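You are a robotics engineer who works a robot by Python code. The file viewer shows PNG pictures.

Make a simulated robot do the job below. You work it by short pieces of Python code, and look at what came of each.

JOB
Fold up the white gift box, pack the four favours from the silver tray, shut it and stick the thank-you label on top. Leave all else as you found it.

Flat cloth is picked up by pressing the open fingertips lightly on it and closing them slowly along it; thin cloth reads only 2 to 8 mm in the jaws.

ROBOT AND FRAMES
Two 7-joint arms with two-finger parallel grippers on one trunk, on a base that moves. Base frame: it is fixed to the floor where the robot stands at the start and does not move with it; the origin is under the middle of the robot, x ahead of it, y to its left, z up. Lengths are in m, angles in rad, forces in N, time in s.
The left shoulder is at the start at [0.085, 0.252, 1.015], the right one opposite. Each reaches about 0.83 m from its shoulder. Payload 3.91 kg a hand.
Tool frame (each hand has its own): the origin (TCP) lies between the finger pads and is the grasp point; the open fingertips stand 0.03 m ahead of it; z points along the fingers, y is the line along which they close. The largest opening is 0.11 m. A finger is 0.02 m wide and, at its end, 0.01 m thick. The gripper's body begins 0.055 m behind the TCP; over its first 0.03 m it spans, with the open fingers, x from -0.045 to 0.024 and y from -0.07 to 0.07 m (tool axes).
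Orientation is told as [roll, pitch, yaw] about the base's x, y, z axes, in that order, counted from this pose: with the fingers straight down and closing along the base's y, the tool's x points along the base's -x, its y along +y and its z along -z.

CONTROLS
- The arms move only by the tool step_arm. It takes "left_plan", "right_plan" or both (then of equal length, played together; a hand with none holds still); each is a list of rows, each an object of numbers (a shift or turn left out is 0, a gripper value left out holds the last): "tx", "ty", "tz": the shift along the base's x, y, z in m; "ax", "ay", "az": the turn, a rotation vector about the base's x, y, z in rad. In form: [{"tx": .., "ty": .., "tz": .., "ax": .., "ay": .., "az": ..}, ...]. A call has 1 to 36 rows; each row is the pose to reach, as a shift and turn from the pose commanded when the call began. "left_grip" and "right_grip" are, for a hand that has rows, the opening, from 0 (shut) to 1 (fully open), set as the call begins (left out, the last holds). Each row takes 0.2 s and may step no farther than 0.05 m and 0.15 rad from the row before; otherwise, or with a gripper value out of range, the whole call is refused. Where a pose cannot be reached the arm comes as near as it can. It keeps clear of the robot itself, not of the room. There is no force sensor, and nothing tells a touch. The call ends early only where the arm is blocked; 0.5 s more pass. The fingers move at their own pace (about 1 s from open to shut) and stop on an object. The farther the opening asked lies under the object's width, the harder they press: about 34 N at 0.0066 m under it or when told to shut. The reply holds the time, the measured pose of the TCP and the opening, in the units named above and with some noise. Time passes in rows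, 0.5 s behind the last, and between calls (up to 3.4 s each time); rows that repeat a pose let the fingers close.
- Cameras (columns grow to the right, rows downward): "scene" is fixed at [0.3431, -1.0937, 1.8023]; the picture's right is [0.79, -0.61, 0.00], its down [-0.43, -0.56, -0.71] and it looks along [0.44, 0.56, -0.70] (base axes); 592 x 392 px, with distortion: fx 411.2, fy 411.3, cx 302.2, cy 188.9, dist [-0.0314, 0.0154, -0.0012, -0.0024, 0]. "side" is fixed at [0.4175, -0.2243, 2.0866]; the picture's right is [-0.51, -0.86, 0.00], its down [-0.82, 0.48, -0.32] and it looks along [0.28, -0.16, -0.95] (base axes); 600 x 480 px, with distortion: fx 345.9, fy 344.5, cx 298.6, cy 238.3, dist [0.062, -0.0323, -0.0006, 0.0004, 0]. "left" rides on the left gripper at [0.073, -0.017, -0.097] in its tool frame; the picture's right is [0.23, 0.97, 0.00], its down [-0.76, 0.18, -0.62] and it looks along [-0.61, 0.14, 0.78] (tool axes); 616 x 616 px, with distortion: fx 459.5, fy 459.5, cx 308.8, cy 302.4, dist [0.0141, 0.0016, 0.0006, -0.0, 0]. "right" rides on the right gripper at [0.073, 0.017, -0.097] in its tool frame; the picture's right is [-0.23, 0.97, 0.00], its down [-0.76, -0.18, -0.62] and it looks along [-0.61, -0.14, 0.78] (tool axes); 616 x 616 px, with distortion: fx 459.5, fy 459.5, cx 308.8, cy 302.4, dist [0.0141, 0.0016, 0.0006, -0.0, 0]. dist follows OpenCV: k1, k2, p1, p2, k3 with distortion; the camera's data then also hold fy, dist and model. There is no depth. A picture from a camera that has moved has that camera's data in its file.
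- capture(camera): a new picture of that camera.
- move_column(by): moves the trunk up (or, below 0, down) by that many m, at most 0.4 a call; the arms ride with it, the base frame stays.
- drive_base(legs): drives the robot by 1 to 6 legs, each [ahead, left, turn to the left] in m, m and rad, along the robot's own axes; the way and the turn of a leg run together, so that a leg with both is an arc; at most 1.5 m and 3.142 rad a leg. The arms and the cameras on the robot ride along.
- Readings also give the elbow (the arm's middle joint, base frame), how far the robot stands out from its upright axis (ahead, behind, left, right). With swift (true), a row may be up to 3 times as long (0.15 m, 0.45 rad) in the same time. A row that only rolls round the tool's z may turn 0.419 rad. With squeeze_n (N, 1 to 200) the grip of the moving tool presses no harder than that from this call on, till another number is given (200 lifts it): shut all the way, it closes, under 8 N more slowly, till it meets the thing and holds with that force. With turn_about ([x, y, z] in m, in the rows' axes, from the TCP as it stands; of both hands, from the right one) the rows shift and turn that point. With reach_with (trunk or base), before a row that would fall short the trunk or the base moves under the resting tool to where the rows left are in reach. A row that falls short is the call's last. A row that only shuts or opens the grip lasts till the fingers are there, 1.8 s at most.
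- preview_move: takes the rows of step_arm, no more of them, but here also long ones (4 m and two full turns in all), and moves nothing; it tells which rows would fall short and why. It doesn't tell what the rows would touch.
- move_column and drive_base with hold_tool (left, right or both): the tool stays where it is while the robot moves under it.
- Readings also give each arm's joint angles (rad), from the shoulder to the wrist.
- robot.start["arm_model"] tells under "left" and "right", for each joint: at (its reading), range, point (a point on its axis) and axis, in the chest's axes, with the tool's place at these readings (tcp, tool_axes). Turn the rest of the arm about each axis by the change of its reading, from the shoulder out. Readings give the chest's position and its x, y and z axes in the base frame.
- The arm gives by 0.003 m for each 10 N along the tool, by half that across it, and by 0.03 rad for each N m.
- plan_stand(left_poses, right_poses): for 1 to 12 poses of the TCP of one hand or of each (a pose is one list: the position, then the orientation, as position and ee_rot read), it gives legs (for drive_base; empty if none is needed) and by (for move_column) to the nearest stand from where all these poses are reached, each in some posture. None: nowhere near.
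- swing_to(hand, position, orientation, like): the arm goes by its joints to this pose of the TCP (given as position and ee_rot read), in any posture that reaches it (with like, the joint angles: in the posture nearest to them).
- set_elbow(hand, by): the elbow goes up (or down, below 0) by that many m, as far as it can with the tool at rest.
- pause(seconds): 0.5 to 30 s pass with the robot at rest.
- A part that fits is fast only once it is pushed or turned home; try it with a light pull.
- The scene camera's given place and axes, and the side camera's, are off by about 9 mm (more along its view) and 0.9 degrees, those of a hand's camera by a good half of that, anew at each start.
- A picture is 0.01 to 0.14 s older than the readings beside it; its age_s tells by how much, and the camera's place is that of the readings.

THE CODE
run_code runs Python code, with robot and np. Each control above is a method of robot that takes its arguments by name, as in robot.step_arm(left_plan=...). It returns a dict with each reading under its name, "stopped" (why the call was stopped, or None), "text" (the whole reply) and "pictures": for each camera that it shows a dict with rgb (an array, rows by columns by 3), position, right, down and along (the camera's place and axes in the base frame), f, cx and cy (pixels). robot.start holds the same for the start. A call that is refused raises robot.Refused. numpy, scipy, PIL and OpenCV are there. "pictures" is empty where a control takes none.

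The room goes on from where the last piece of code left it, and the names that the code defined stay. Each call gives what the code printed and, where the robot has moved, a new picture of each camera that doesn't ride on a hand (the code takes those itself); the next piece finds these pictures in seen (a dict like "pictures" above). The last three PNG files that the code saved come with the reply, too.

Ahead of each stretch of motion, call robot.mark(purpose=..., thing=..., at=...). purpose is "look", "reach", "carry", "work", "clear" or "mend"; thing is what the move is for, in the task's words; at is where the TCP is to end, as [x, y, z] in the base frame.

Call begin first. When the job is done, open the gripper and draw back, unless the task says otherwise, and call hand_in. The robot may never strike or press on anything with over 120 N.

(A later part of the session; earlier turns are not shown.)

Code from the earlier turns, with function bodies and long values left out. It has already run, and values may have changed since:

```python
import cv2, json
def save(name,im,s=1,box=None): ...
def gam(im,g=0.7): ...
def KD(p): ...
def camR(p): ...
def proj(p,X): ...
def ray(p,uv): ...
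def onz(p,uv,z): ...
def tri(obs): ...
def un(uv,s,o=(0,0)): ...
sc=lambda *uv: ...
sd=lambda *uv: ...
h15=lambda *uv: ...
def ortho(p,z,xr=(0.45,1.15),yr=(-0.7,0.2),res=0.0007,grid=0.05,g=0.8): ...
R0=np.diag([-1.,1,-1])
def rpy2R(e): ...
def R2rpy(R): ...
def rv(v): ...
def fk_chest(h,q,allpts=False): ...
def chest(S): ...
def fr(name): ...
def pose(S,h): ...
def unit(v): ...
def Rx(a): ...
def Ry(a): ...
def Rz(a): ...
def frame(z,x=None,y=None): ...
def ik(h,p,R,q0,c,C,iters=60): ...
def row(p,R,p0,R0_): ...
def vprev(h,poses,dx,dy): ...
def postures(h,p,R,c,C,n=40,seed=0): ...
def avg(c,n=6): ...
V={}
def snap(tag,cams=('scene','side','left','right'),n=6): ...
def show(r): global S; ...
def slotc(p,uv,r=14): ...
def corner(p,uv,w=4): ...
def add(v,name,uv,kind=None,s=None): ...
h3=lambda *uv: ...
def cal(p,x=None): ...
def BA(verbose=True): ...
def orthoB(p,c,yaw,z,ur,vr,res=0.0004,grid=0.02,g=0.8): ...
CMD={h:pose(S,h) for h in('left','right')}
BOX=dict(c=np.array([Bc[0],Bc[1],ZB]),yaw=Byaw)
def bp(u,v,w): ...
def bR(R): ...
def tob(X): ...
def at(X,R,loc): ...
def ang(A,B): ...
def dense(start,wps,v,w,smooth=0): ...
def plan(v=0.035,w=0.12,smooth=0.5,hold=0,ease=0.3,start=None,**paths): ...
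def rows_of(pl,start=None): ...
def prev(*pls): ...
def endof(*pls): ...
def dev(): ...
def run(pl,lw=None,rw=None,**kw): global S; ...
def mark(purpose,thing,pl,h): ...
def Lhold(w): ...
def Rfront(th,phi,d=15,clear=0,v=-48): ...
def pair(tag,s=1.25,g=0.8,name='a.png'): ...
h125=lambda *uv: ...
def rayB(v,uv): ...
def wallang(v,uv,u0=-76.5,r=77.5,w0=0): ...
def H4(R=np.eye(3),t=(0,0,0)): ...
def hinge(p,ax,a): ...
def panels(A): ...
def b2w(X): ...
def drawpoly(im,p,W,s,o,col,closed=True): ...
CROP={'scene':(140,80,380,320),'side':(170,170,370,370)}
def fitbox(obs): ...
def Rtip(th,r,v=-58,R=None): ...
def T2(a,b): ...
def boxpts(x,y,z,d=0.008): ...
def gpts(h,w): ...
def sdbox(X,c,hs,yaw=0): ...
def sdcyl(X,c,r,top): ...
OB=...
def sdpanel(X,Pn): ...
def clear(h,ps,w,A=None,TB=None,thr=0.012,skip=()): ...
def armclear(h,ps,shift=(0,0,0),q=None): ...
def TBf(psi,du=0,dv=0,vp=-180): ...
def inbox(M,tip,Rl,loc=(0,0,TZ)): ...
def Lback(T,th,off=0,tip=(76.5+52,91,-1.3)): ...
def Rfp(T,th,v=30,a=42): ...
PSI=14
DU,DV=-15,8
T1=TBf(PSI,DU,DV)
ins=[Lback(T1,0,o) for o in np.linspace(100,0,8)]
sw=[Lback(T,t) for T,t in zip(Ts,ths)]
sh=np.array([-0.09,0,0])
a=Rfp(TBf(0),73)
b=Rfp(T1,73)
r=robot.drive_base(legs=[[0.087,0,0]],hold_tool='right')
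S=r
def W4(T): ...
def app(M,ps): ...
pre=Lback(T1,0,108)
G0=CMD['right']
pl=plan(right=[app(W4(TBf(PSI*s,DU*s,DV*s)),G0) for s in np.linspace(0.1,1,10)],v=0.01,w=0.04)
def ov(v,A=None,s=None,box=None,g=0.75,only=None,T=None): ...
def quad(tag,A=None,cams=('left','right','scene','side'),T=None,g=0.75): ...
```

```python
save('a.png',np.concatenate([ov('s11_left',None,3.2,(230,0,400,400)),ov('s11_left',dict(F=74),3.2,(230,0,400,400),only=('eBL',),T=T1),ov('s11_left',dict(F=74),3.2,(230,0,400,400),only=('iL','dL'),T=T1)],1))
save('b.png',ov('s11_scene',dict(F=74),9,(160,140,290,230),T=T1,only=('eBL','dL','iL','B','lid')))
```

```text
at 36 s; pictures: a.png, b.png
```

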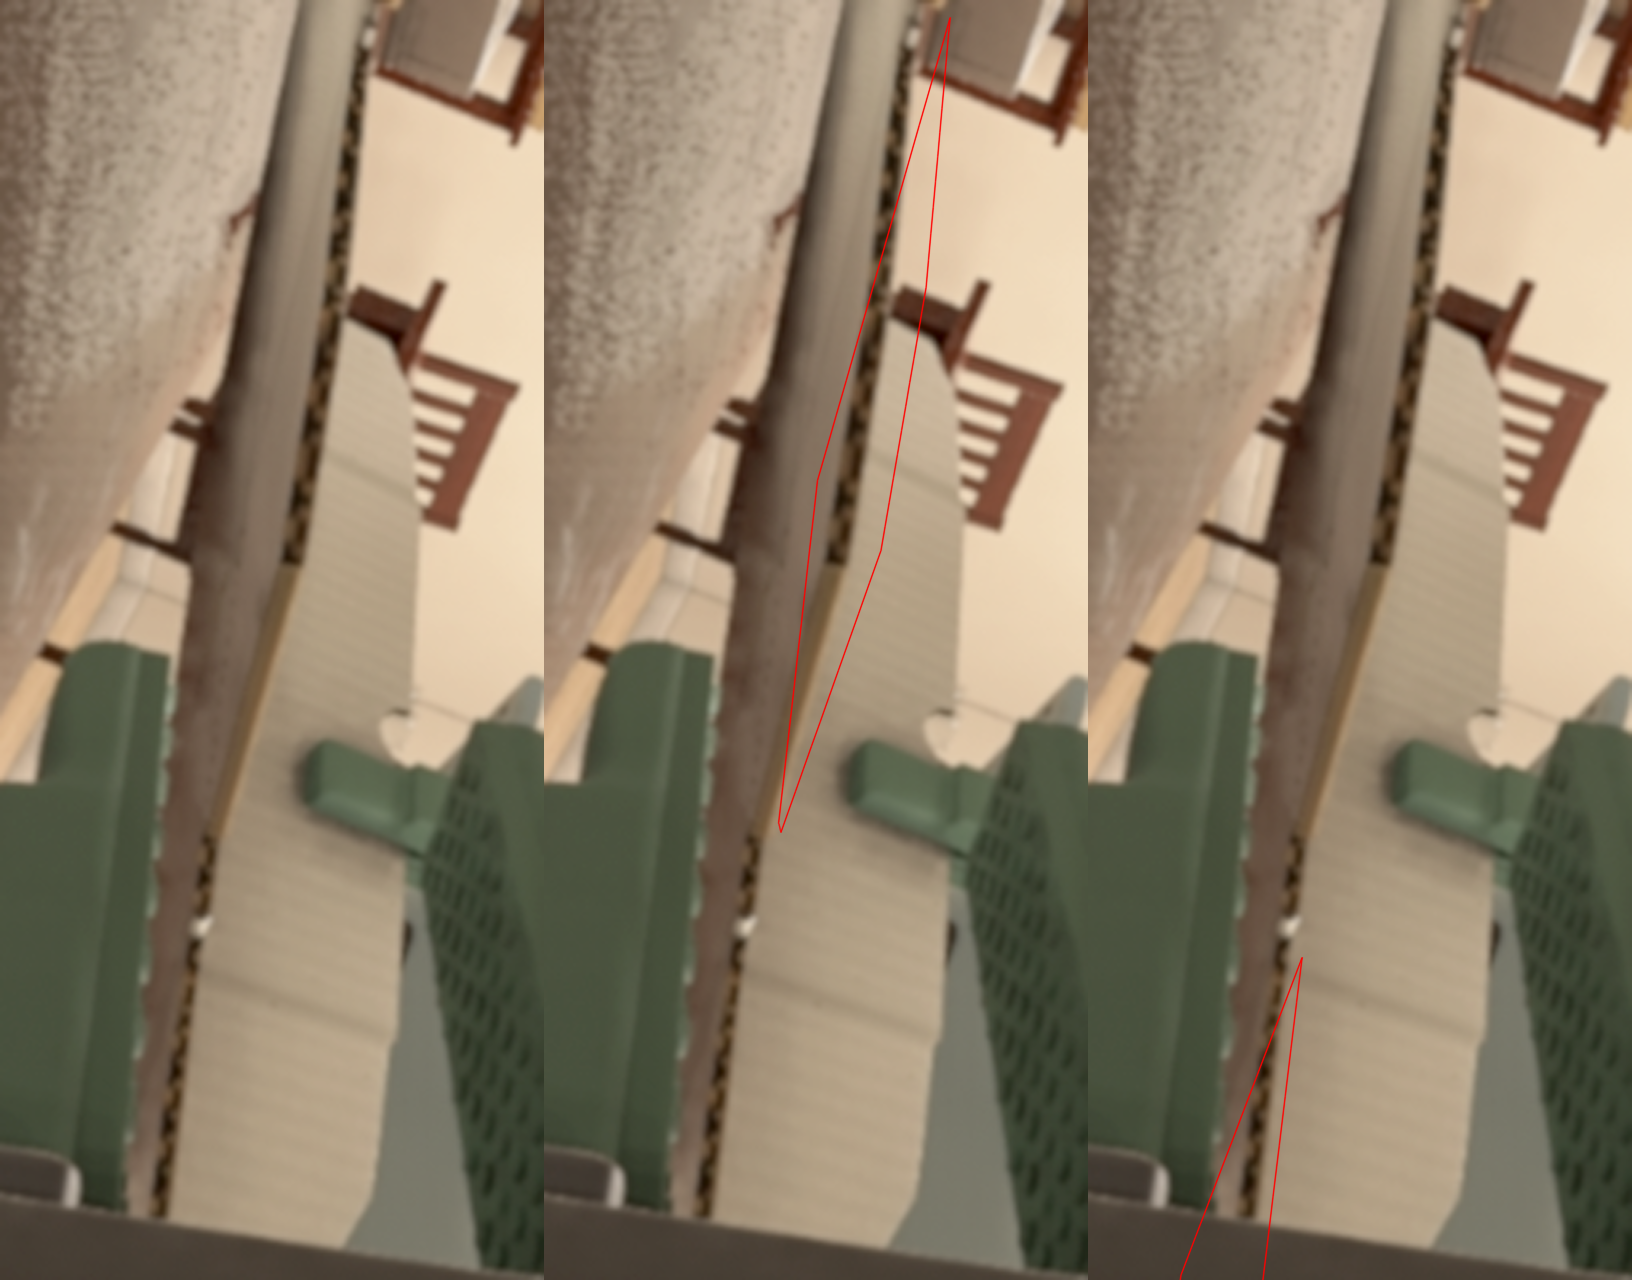

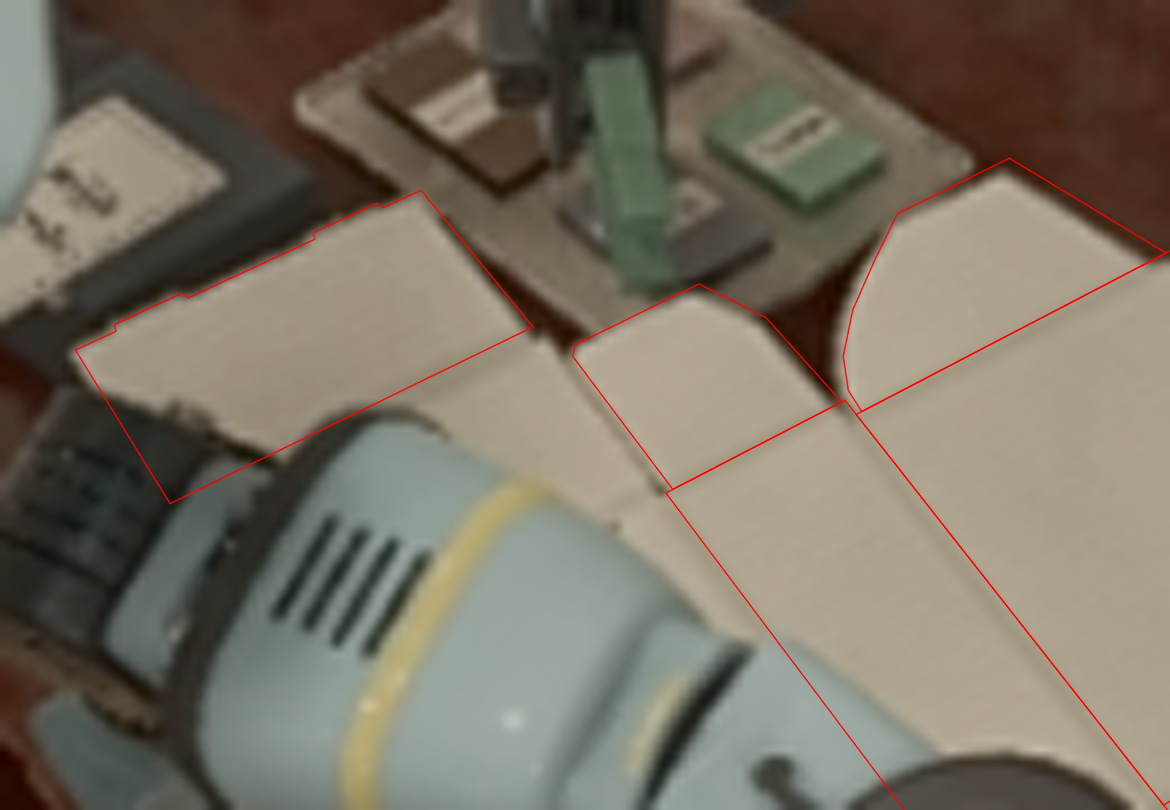

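```python
T1b=T1@H4(t=(-2,0,-2.5))
pl=plan(left=[Lback(T1b,0,85),(*Lback(T1b,0,15),0.02),(*Lback(T1b,0,0),0.01)],v=0.02)
prev(pl)
mark('reach','back wall of the gift box',pl,'left')
run(pl)
snap('s12'); quad('s12',dict(F=74),T=T1b)
```

```text
rows [7] -> every row is in reach
EXTRA ["left joints allow a turn about the tool's z of: [2.967, -3.491]"]
t 37.8 chest [ 0.2782 -0.3039  1.0232]
  left box [122.6 118.7  69.1] dev mm [-0.   0.9  0.7] rot [ 0.001 -0.004  0.001] w 0.0298 q [ 2.18  0.45 -2.1   1.    0.13  1.4  -0.32] el [0.61 0.07 1.  ]
  right box [-114.6   16.7  118.3] dev mm [-1.2  0.   1.3] rot [-0.007 -0.004 -0.   ] w 0.0023 q [ 2.39  0.36 -1.57  2.36  1.4  -1.4   0.5 ] el [ 0.61 -0.64  1.08]
at 38 s; pictures: scene, side, a.png, b.png
```

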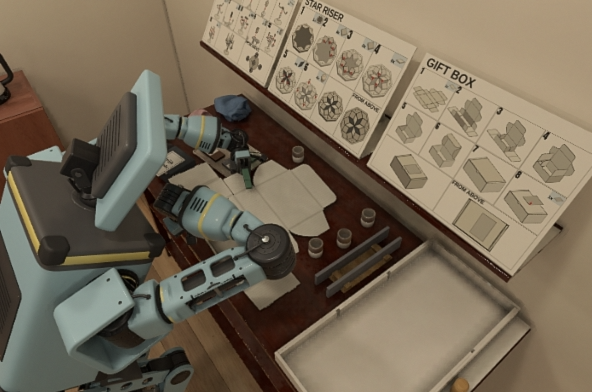

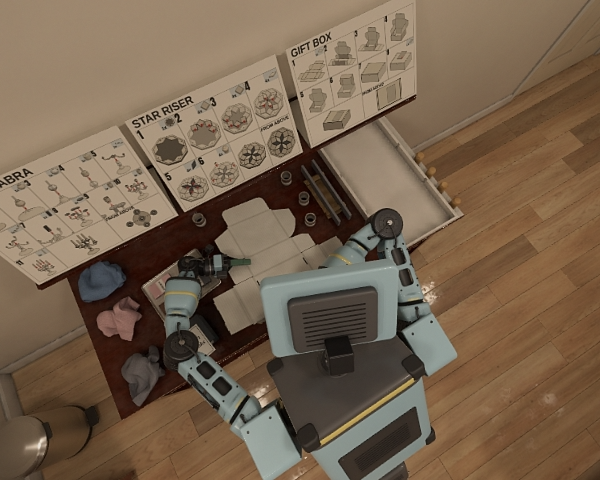

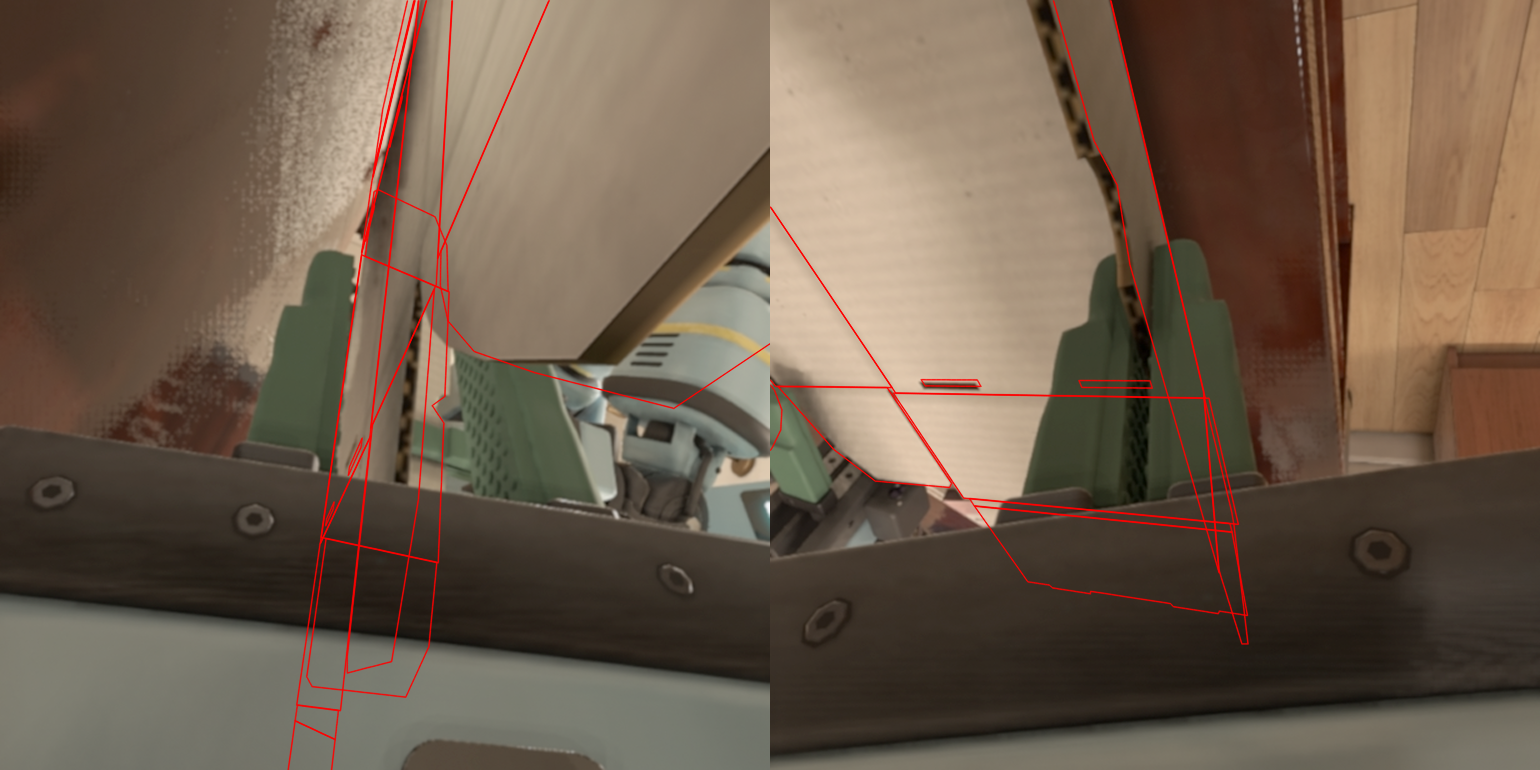

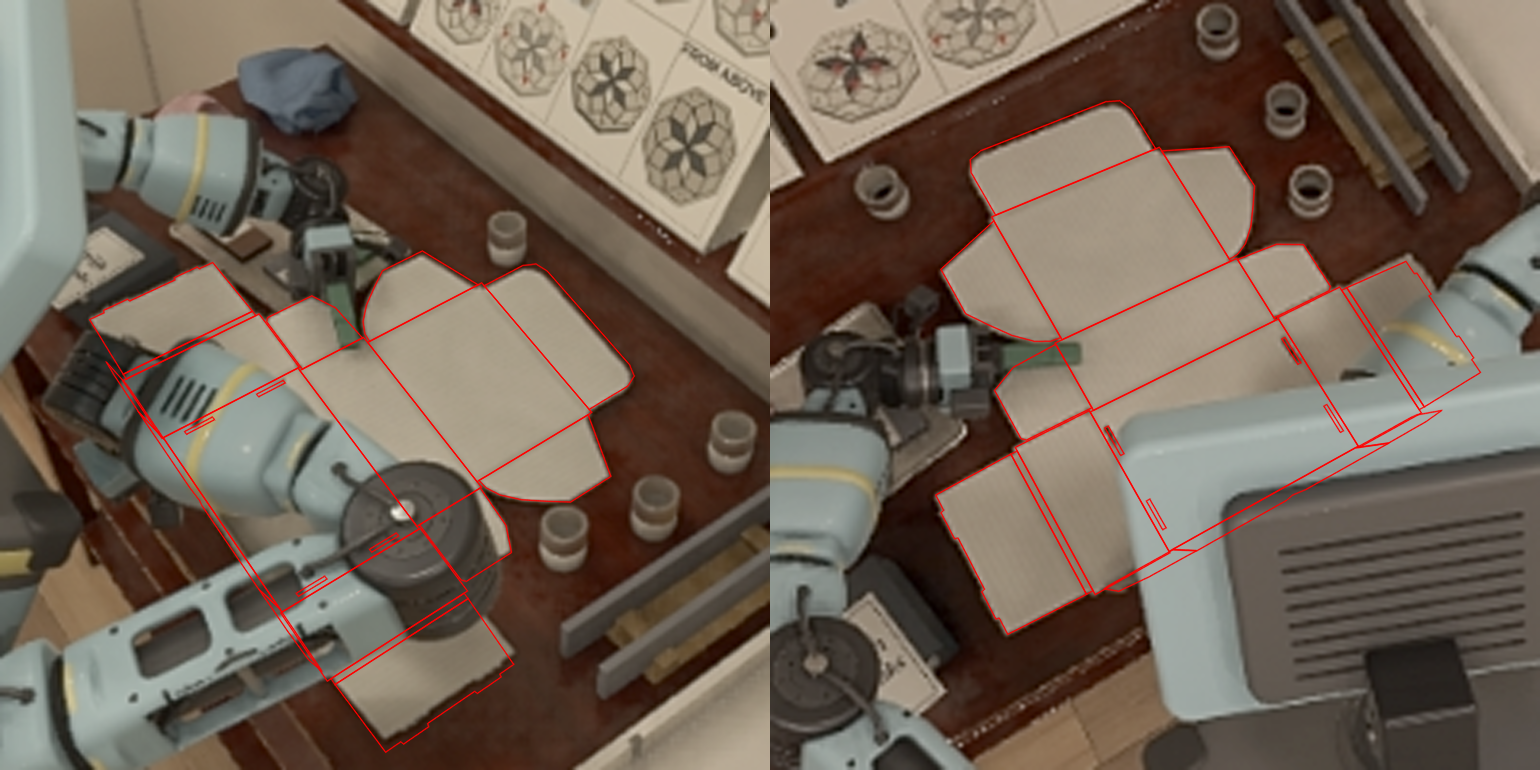

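```python
pl={'left':[CMD['left']]}
mark('reach','back wall of the gift box',pl,'left')
run(pl,lw=0.0)
def wallframe(T,side,th): return T@(hinge((-76.5,0,0),(0,1,0),th) if side=='F' else hinge((76.5,0,0),(0,-1,0),th))
def Rear(T,th,p,vc,w,a=42):
    Rl=frame([1,0,0],x=[0,-1,0])
    return inbox(wallframe(T,'F',th),(-76.5-a,vc,p-w/2),Rl)
T0=TBf(0)
up=app(W4(T1@H4(t=(-12,-20,45))@np.linalg.inv(T1)),CMD['right'])
wait=Rear(T0,72,-45,-195,70,a=60)
pl=plan(right=[(*CMD['right'],1),(*up,0.014),(bp(-150,-130,135),wait[1]),wait],v=0.035)
pl['right']=[CMD['right']]+pl['right']
clear('right',pl['right'][2:],0.07,dict(F=74),T1)
ths=[0,15,30,45,60,75,90,105,118,128,128,110,95,84,76]; psis=[14,14,13,12,10,9,8,8,8,8,8,7,4.5,2,-0.3]
Ts=[TBf(p,(DU-2)*(1-min(i/6,1)),DV*(1-min(i/6,1)))@H4(t=(0,0,-2.5*(1-min(i/4,1))-(1 if i==14 else 0))) for i,p in enumerate(psis)]
sw=[Lback(T,t) for T,t in zip(Ts,ths)]
clear('right',[wait]*len(ths),0.07,[dict(F=72,B=t) for t in ths],Ts,thr=0.03)
armclear('left',sw); armclear('right',pl['right'])
pls=plan(left=sw,w=0.11,smooth=0.3,start=endof(pl))
prev(pl,pls)
```

```text
EXTRA ["left joints allow a turn about the tool's z of: [2.967, -3.491]"]
t 38.5 chest [ 0.2781 -0.3039  1.0232]
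  left box [122.4 118.6  69.2] dev mm [-0.1  0.8  0.8] rot [ 0.    -0.001  0.   ] w 0.0024 q [ 2.18  0.45 -2.09  0.99  0.13  1.4  -0.32] el [0.61 0.07 1.  ]
  right box [-114.6   16.7  118.3] dev mm [-1.2  0.   1.3] rot [-0.007 -0.004 -0.   ] w 0.0023 q [ 2.39  0.36 -1.57  2.36  1.4  -1.4   0.5 ] el [ 0.61 -0.64  1.08]
right close: f--eFR 5@8
right close: f--eFR 19@0
left arm: {'disp': (9, 14), 'label': (17, 14)} maxerr 0.0001
    0 [ 2.18  0.45 -2.1   1.    0.13  1.4  -0.32] el [0.61 0.07 1.  ] wr [ 0.87 -0.04  0.87]
    2 [ 2.29  0.5  -2.06  1.16 -0.04  1.23 -0.66] el [0.6  0.08 1.03] wr [ 0.86 -0.05  0.93]
    5 [ 2.37  0.7  -1.98  1.58 -0.31  0.81 -1.17] el [0.56 0.14 1.05] wr [ 0.78 -0.06  0.96]
    8 [ 2.34  0.9  -1.97  1.98 -0.66  0.33 -1.59] el [0.52 0.19 1.04] wr [ 0.69 -0.05  0.95]
    11 [ 2.31  0.88 -1.94  1.92 -0.58  0.42 -1.55] el [0.53 0.19 1.03] wr [ 0.71 -0.05  0.95]
    14 [ 2.12  0.75 -1.85  1.52 -0.24  0.83 -1.42] el [0.56 0.15 0.99] wr [ 0.79 -0.03  0.89]
right arm: {} maxerr 0.0863
    0 [ 2.38  0.36 -1.57  2.36  1.4  -1.39  0.5 ] el [ 0.61 -0.65  1.08] wr [ 0.51 -0.35  1.06]
    2 [ 2.41  0.4  -1.53  2.39  1.45 -1.4   0.49] el [ 0.61 -0.66  1.08] wr [ 0.51 -0.36  1.07]
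    4 [ 2.44  0.45 -1.49  2.42  1.51 -1.42  0.48] el [ 0.6  -0.67  1.09] wr [ 0.5  -0.38  1.09]
    7 [ 2.55  0.61 -1.56  2.49  1.68 -1.51  0.34] el [ 0.57 -0.72  1.12] wr [ 0.5  -0.42  1.09]
    9 [ 2.65  0.72 -1.78  2.49  1.7  -1.45  0.21] el [ 0.54 -0.75  1.13] wr [ 0.53 -0.45  1.07]
    12 [ 2.75  0.84 -2.16  2.49  1.58 -1.25  0.05] el [ 0.51 -0.79  1.13] wr [ 0.55 -0.5   1.02]
rows [13, 32] -> right hand would fall short: row 6, 7, 8, 9, 10, 11, 12, 13, 14, 15, 16, 17, 18, 19, 20, 21, 22, 23, 24, 25, 26, 27, 28, 29, 30, 31, 32, 33, 34, 35, 36 (row 6: joint 4 at its end (1 is at the shoulder); short by 0.01 m and 0.017 rad; the last pose is in reach with the trunk moved by 0.2 m; with reach_with the robot looks for a place from which the rows are in reach)
at 39 s; pictures: scene, side
```

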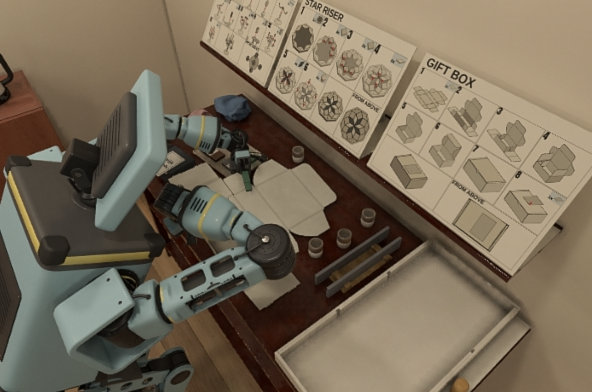

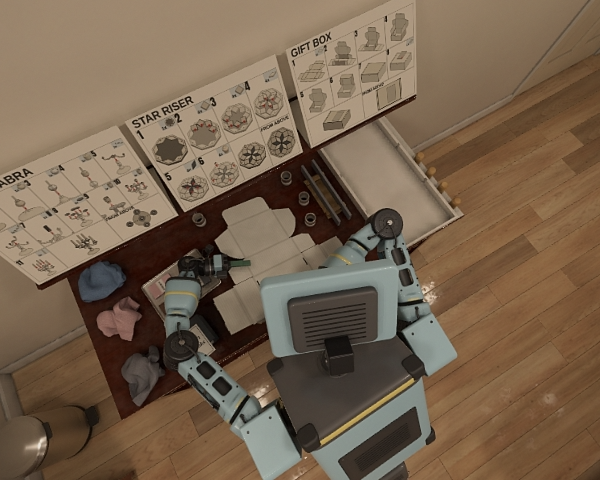

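```python
FU,FV=27,8
T2=TBf(0,FU,FV)
RV=bR(Rz(90)@R0)
p0=tob(CMD['right'][0]); print(p0)
up=(bp(p0[0]-10,p0[1]-14,p0[2]+42),bR(Rx(8)@Ry(-8)@Rz(90)@R0))
wait=(bp(-128,-215,100),bR(Ry(4)@Rz(90)@R0))
pl=plan(right=[(*up,0.016),(bp(-122,-120,142),RV),(bp(-126,-200,125),wait[1]),wait],v=0.035)
pl['right']=[CMD['right']]+pl['right']
clear('right',pl['right'][2:],0.05,dict(F=74),T1)
def lerp(a,b,s): return a+(b-a)*min(max(s,0),1)
Ts=[TBf(p,lerp(DU-2,FU,(i-1)/7),FV)@H4(t=(0,0,-2.5*(1-min(i/4,1))-(1 if i==14 else 0))) for i,p in enumerate(psis)]
sw=[Lback(T,t) for T,t in zip(Ts,ths)]
As=[dict(F=72,B=t) for t in ths]
clear('right',[wait]*len(ths),0.05,As,Ts,thr=0.03)
def boxclear(As,Ts,thr=0.015):
    best={}
    for i,(A,T) in enumerate(zip(As,Ts)):
        for n,X in panels(A).items():
            X=np.concatenate([a+(b-a)*np.linspace(0,1,8)[:,None] for a,b in zip(X,np.roll(X,-1,0))])
            X=b2w(X@T[:3,:3].T+T[:3,3])
            for o,f in OB.items():
                d=f(X).min()
                if o!='table' and d<best.get((n,o),(thr,))[0]: best[(n,o)]=(d,i)
    print('box close:',', '.join('%s-%s %.0f@%d'%(k[0],k[1],v[0]*1000,v[1]) for k,v in best.items()))
boxclear(As,Ts,0.02)
armclear('left',sw); armclear('right',pl['right'])
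pls=plan(left=sw,w=0.11,smooth=0.3,start=endof(pl))
prev(pl,pls)
```

```text
[-113.4651   16.7029  117.0072]
right close: 
right close: f--eFR 26@2
box close: iR-rack 8@13, iL-tray 12@14
left arm: {'disp': (14, 14), 'label': (23, 14)} maxerr 0.0001
    0 [ 2.18  0.45 -2.1   1.    0.13  1.4  -0.32] el [0.61 0.07 1.  ] wr [ 0.87 -0.04  0.87]
    2 [ 2.29  0.5  -2.06  1.16 -0.04  1.24 -0.66] el [0.6  0.09 1.03] wr [ 0.86 -0.05  0.93]
    5 [ 2.35  0.69 -1.97  1.53 -0.31  0.85 -1.19] el [0.57 0.14 1.05] wr [ 0.8  -0.05  0.96]
    8 [ 2.29  0.88 -1.91  1.88 -0.61  0.41 -1.66] el [0.53 0.19 1.03] wr [ 0.72 -0.04  0.95]
    11 [ 2.28  0.85 -1.9   1.8  -0.53  0.5  -1.61] el [0.53 0.18 1.03] wr [ 0.73 -0.04  0.95]
    14 [ 2.12  0.7  -1.85  1.37 -0.21  0.92 -1.44] el [0.57 0.14 0.99] wr [ 0.81 -0.02  0.89]
right arm: {} maxerr 0.0000
    0 [ 2.38  0.36 -1.57  2.36  1.4  -1.39  0.5 ] el [ 0.61 -0.65  1.08] wr [ 0.51 -0.35  1.06]
    2 [ 2.42  0.37 -1.51  2.32  1.55 -1.43  0.43] el [ 0.61 -0.65  1.09] wr [ 0.52 -0.35  1.08]
    4 [ 2.45  0.41 -1.47  2.29  1.73 -1.48  0.34] el [ 0.6  -0.66  1.1 ] wr [ 0.53 -0.36  1.11]
    6 [ 2.43  0.62 -1.48  2.36  1.83 -1.56  0.18] el [ 0.57 -0.72  1.08] wr [ 0.55 -0.42  1.1 ]
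    8 [ 2.39  0.86 -1.5   2.41  1.87 -1.62 -0.  ] el [ 0.53 -0.79  1.06] wr [ 0.56 -0.48  1.09]
    11 [ 2.31  1.09 -1.55  2.46  1.78 -1.63 -0.19] el [ 0.47 -0.84  1.04] wr [ 0.56 -0.54  1.05]
rows [12, 32] -> every row is in reach
at 39 s; pictures: scene, side
```

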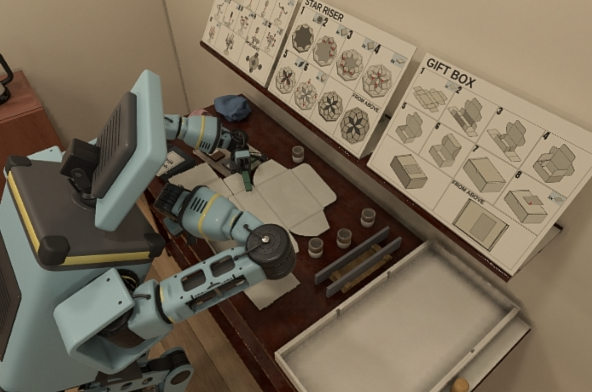

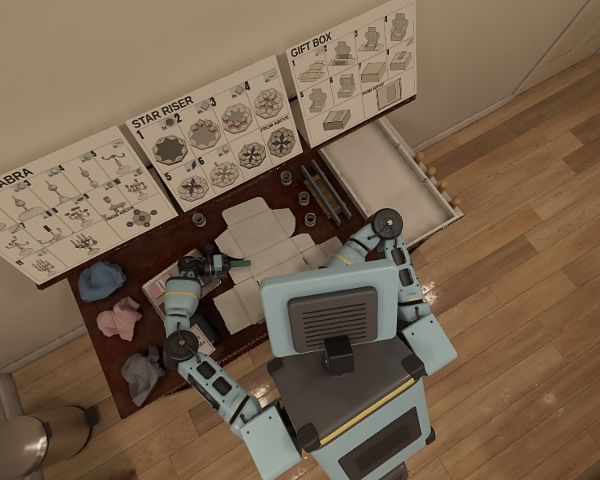

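```python
mark('reach','front right ear of the gift box',pl,'right')
run(pl,rw=0.05)
snap('s13',('scene','left'),3)
pla=plan(left=sw[:10],w=0.12,smooth=0.3)
mark('work','fold the back wall of the gift box',pla,'left')
run(pla)
snap('s14'); quad('s14',As[9],T=Ts[9])
```

```text
EXTRA ["right joints allow a turn about the tool's z of: [3.142, -2.793]"]
t 41.8 chest [ 0.2771 -0.3023  1.0254]
  left box [122.4 118.6  69. ] dev mm [-0.1  0.8  0.6] rot [-0.003  0.001 -0.   ] w 0.0024 q [ 2.17  0.44 -2.09  0.99  0.14  1.4  -0.32] el [0.6  0.07 0.99]
  right box [-129.6 -213.7   99.4] dev mm [-1.6  1.3 -0.6] rot [ 0.004 -0.004  0.005] w 0.0499 q [ 2.3   1.09 -1.54  2.47  1.78 -1.62 -0.2 ] el [ 0.47 -0.83  1.04]
EXTRA ["left joints allow a turn about the tool's z of: [1.571, -6.109]"]
t 46.6 chest [ 0.2773 -0.3022  1.0232]
  left box [ 63.6 115.7  91. ] dev mm [-2.1 -0.4 -0.5] rot [-0.002  0.001 -0.008] w 0.0024 q [ 2.22  0.92 -1.86  1.94 -0.71  0.33 -1.76] el [0.52 0.2  1.01]
  right box [-129.4 -213.4   99.7] dev mm [-1.4  1.6 -0.3] rot [ 0.003 -0.004  0.003] w 0.0499 q [ 2.34  1.09 -1.58  2.47  1.79 -1.61 -0.2 ] el [ 0.48 -0.84  1.04]
at 47 s; pictures: scene, side, a.png, b.png
```

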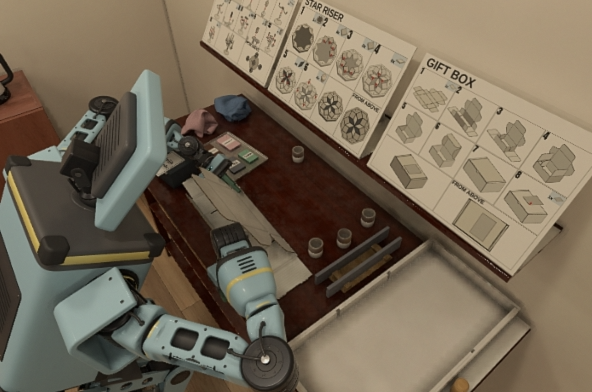

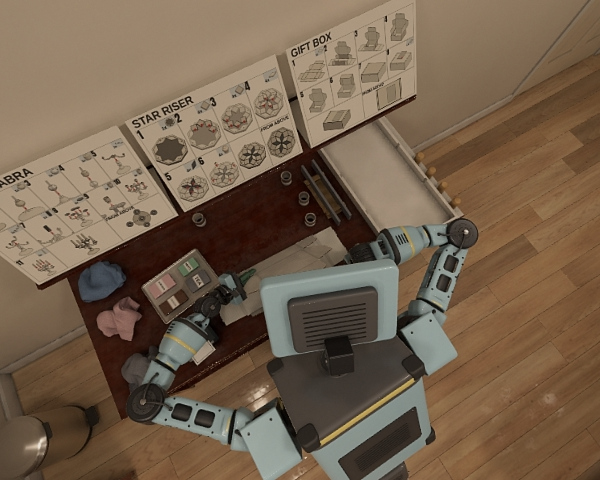

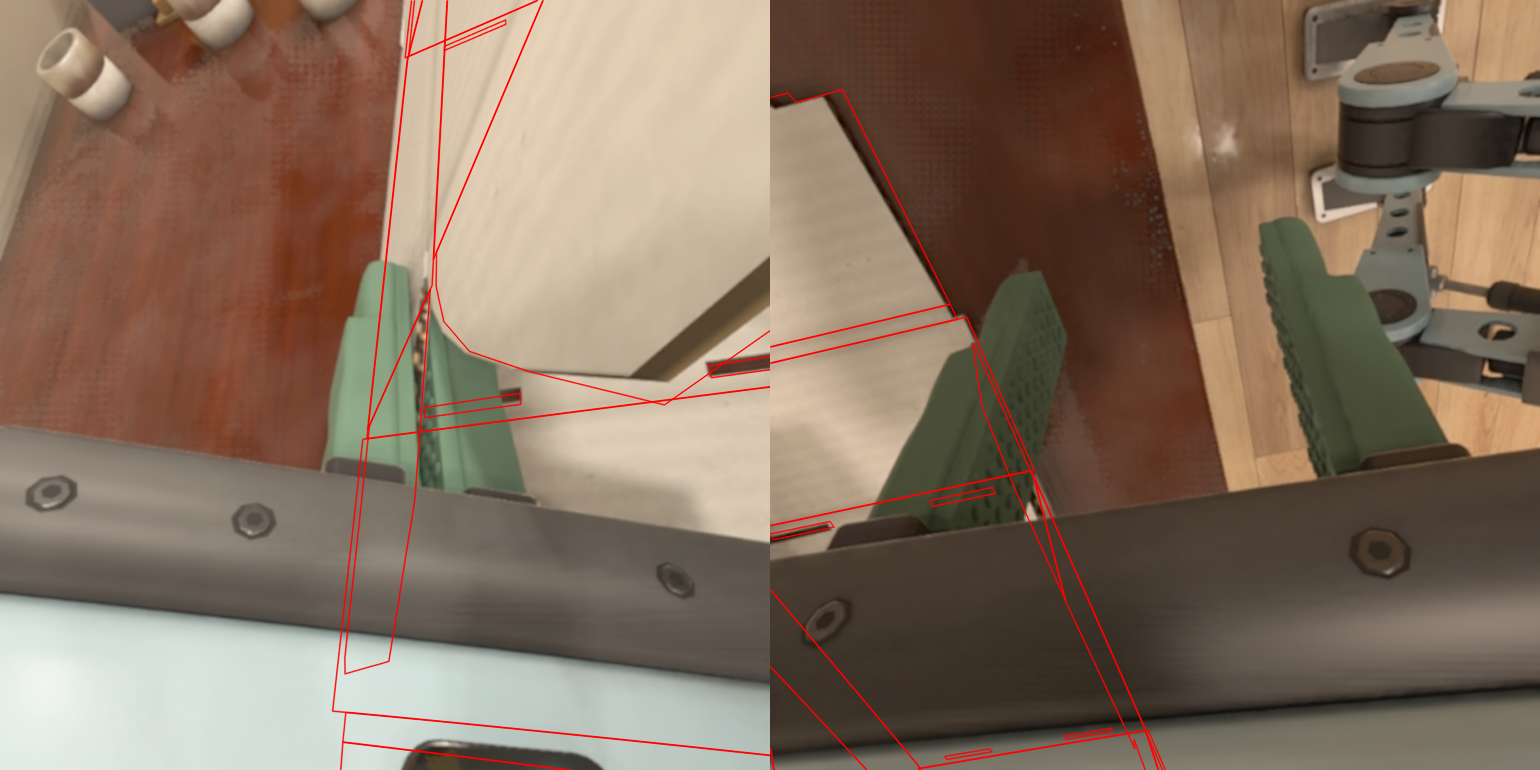

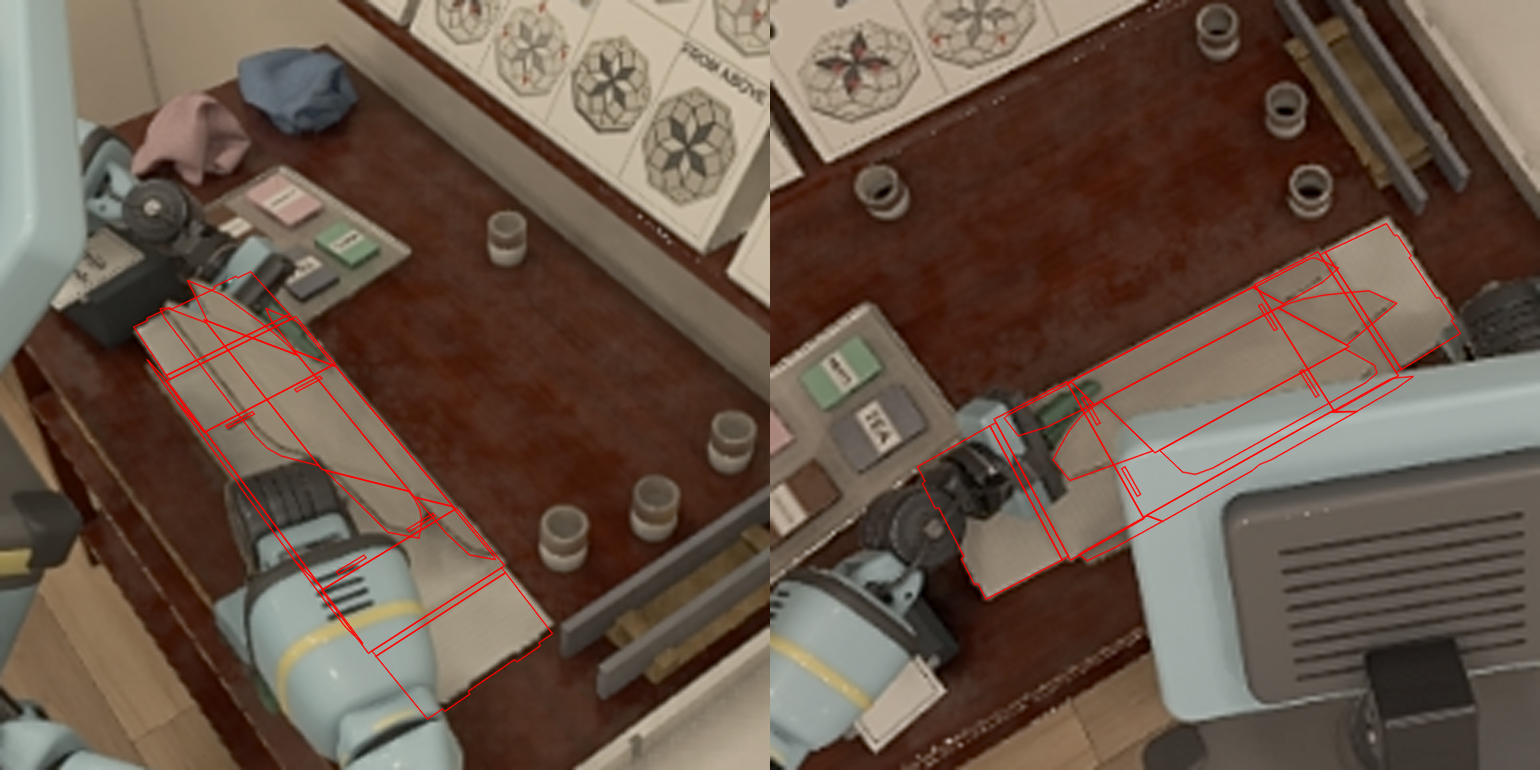

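```python
plb=plan(left=sw[11:],w=0.11,smooth=0.3,v=0.02)
armclear('left',plb['left'])
c,C=chest(S)
def swivel(h,q,p,R,dz):
    c,C=chest(S); q=np.array(q,float); z0=(C@fk_chest(h,q,True)[2][3]+c)[2]
    for i in range(200):
        X,T,pts,axs=fk_chest(h,q,True); J=np.r_[np.cross(axs,X-pts).T,axs.T]; nv=np.linalg.svd(J)[2][-1]
        z=(C@pts[3]+c)[2]; z2=(C@fk_chest(h,q+0.01*nv,True)[2][3]+c)[2]
        if (z-z0)*np.sign(dz)>=abs(dz): break
        q=q+0.02*nv*np.sign(z2-z)*np.sign(dz); q,_=ik(h,p,R,q,c,C,5)
    return q
qq=swivel('left',S['left_joint angles'],*CMD['left'],0.06); print(qq)
armclear('left',plb['left'],q=qq)
```

```text
left arm: {'disp': (13, 9), 'label': (21, 9)} maxerr 0.0000
    0 [ 2.24  0.9  -1.87  1.92 -0.68  0.36 -1.72] el [0.52 0.19 1.02] wr [ 0.7  -0.04  0.94]
    1 [ 2.25  0.89 -1.87  1.88 -0.65  0.4  -1.68] el [0.53 0.19 1.02] wr [ 0.71 -0.04  0.94]
    3 [ 2.26  0.84 -1.87  1.78 -0.54  0.52 -1.58] el [0.54 0.18 1.02] wr [ 0.74 -0.04  0.94]
    5 [ 2.21  0.79 -1.85  1.64 -0.42  0.67 -1.5 ] el [0.55 0.17 1.01] wr [ 0.77 -0.03  0.93]
    7 [ 2.16  0.74 -1.83  1.49 -0.31  0.81 -1.45] el [0.56 0.15 1.  ] wr [ 0.79 -0.03  0.91]
    9 [ 2.1   0.69 -1.82  1.37 -0.24  0.92 -1.42] el [0.57 0.14 0.98] wr [ 0.81 -0.02  0.89]
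[ 2.5107  0.8211 -2.2409  1.9441  0.1545  0.2515 -2.521 ]
left arm: {'disp': (35, 9), 'label': (50, 9)} maxerr 0.0000
    0 [ 2.54  0.8  -2.27  1.92  0.18  0.29 -2.47] el [0.53 0.17 1.08] wr [ 0.7  -0.04  0.94]
    1 [ 2.56  0.77 -2.3   1.88  0.21  0.34 -2.4 ] el [0.54 0.16 1.09] wr [ 0.71 -0.04  0.94]
    3 [ 2.6   0.69 -2.38  1.78  0.28  0.48 -2.24] el [0.55 0.15 1.1 ] wr [ 0.74 -0.04  0.94]
    5 [ 2.58  0.62 -2.42  1.64  0.35  0.66 -2.08] el [0.56 0.13 1.1 ] wr [ 0.77 -0.03  0.93]
    7 [ 2.51  0.56 -2.44  1.49  0.4   0.83 -1.95] el [0.58 0.11 1.08] wr [ 0.79 -0.03  0.91]
    9 [ 2.44  0.52 -2.45  1.37  0.44  0.96 -1.86] el [0.59 0.1  1.07] wr [ 0.81 -0.02  0.89]
at 47 s; pictures: none, as the robot has not moved
```

```python
mark('work','fold the back wall of the gift box',plb,'left')
r=robot.set_elbow(hand='left',by=0.035); S=r; print(r['stopped'])
run(plb)
snap('s15'); quad('s15',As[-1],T=Ts[-1])
armclear('left',[CMD['left']])
```

```text
None
EXTRA ["left joints allow a turn about the tool's z of: [1.92, -4.887]"]
t 50.2 chest [ 0.2772 -0.3042  1.0297]
  left box [120.3 125.9  59.7] dev mm [ 0.3 -0.8  1.4] rot [-0.003  0.001 -0.003] w 0.0024 q [ 2.27  0.63 -2.13  1.36  0.09  0.92 -1.64] el [0.58 0.12 1.03]
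  right box [-129.2 -215.8  101.8] dev mm [-1.2 -0.8  1.8] rot [ 0.003 -0.004  0.003] w 0.0499 q [ 2.3   1.09 -1.56  2.46  1.77 -1.62 -0.2 ] el [ 0.47 -0.84  1.04]
left arm: {'disp': (24, 0), 'label': (37, 0)} maxerr 0.0000
    0 [ 2.27  0.63 -2.14  1.36  0.09  0.91 -1.65] el [0.58 0.12 1.03] wr [ 0.81 -0.02  0.89]
at 50 s; pictures: scene, side, a.png, b.png
```

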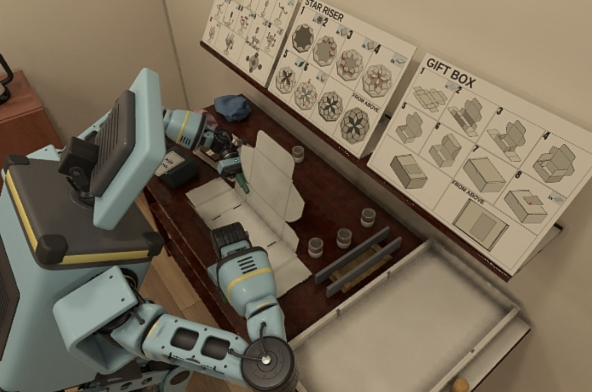

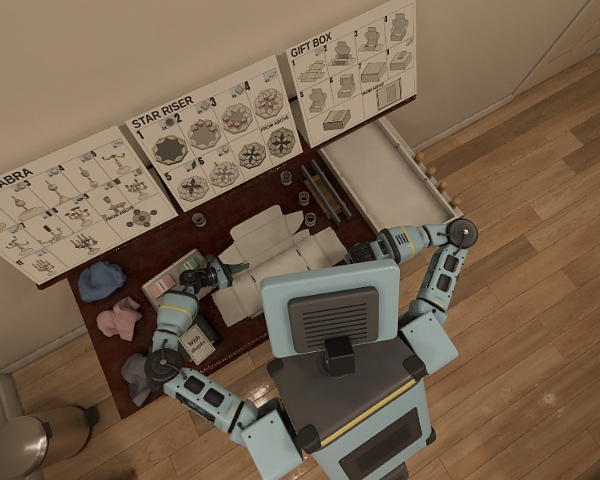

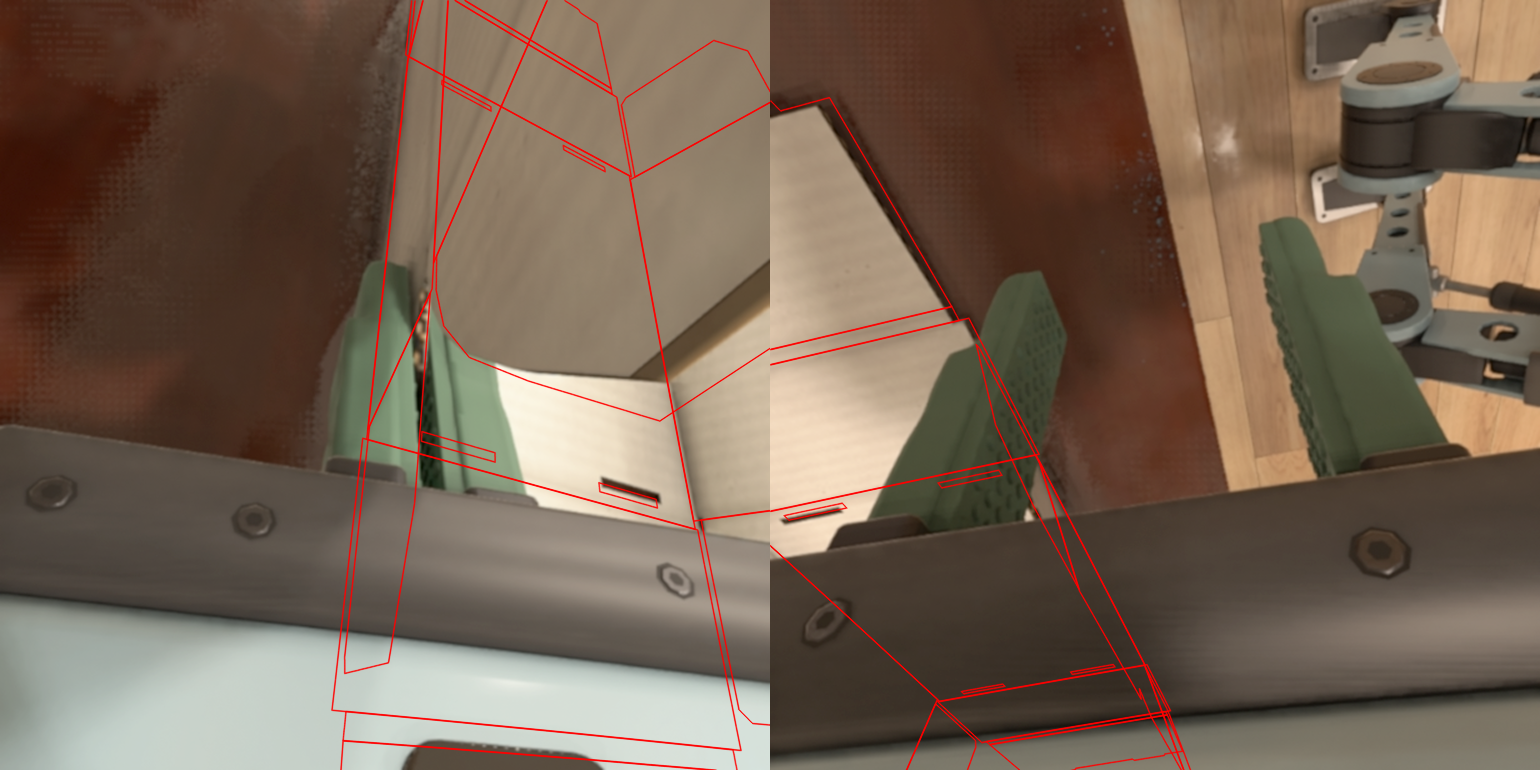

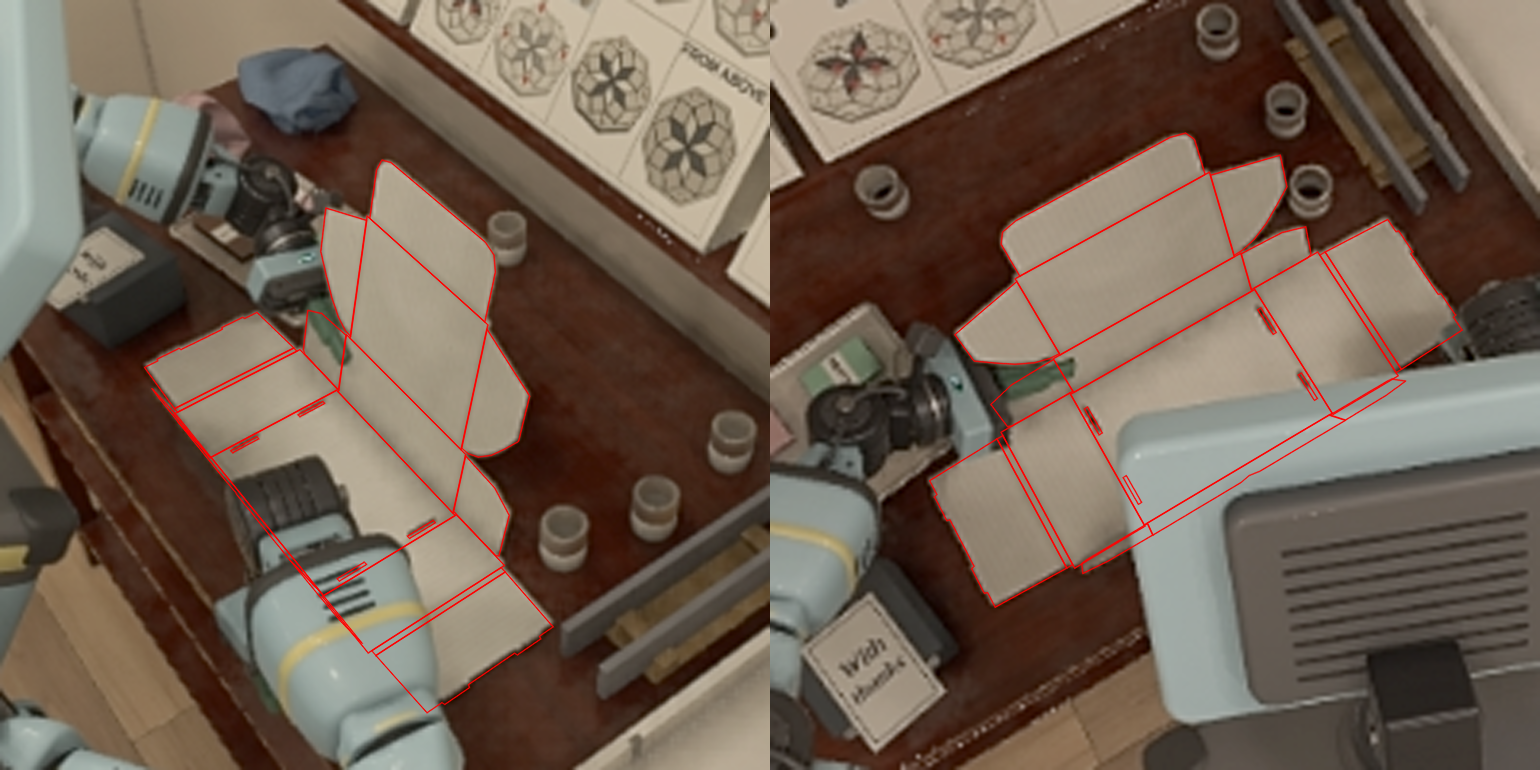

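```python
BOX['c']=bp(FU,FV,0)
fitbox([('s15_left',slotc(V['s15_left'],h125(630,491),40),(-40.5,101.8,0)),('s15_right',slotc(V['s15_right'],h125(812-770,516),40),(40.5,-101.8,0)),('s15_right',corner(V['s15_right'],h125(818-770,104)),(-71,-269,0))])
I4=np.eye(4)
ACUR=dict(F=72,B=76)
quad('s15',ACUR)
print(tob(CMD['left'][0]),tob(Lback(I4,76)[0]))
```

```text
{'c': array([ 0.7051, -0.3165,  0.7627]), 'yaw': np.float64(0.6205432270493382)} res mm [-0.3  1.6 -0.4  0.1 -0.  -1.1]
[ 91.8586 117.4696  58.3005] [ 93.0148 118.3519  60.8635]
at 50 s; pictures: a.png, b.png
```

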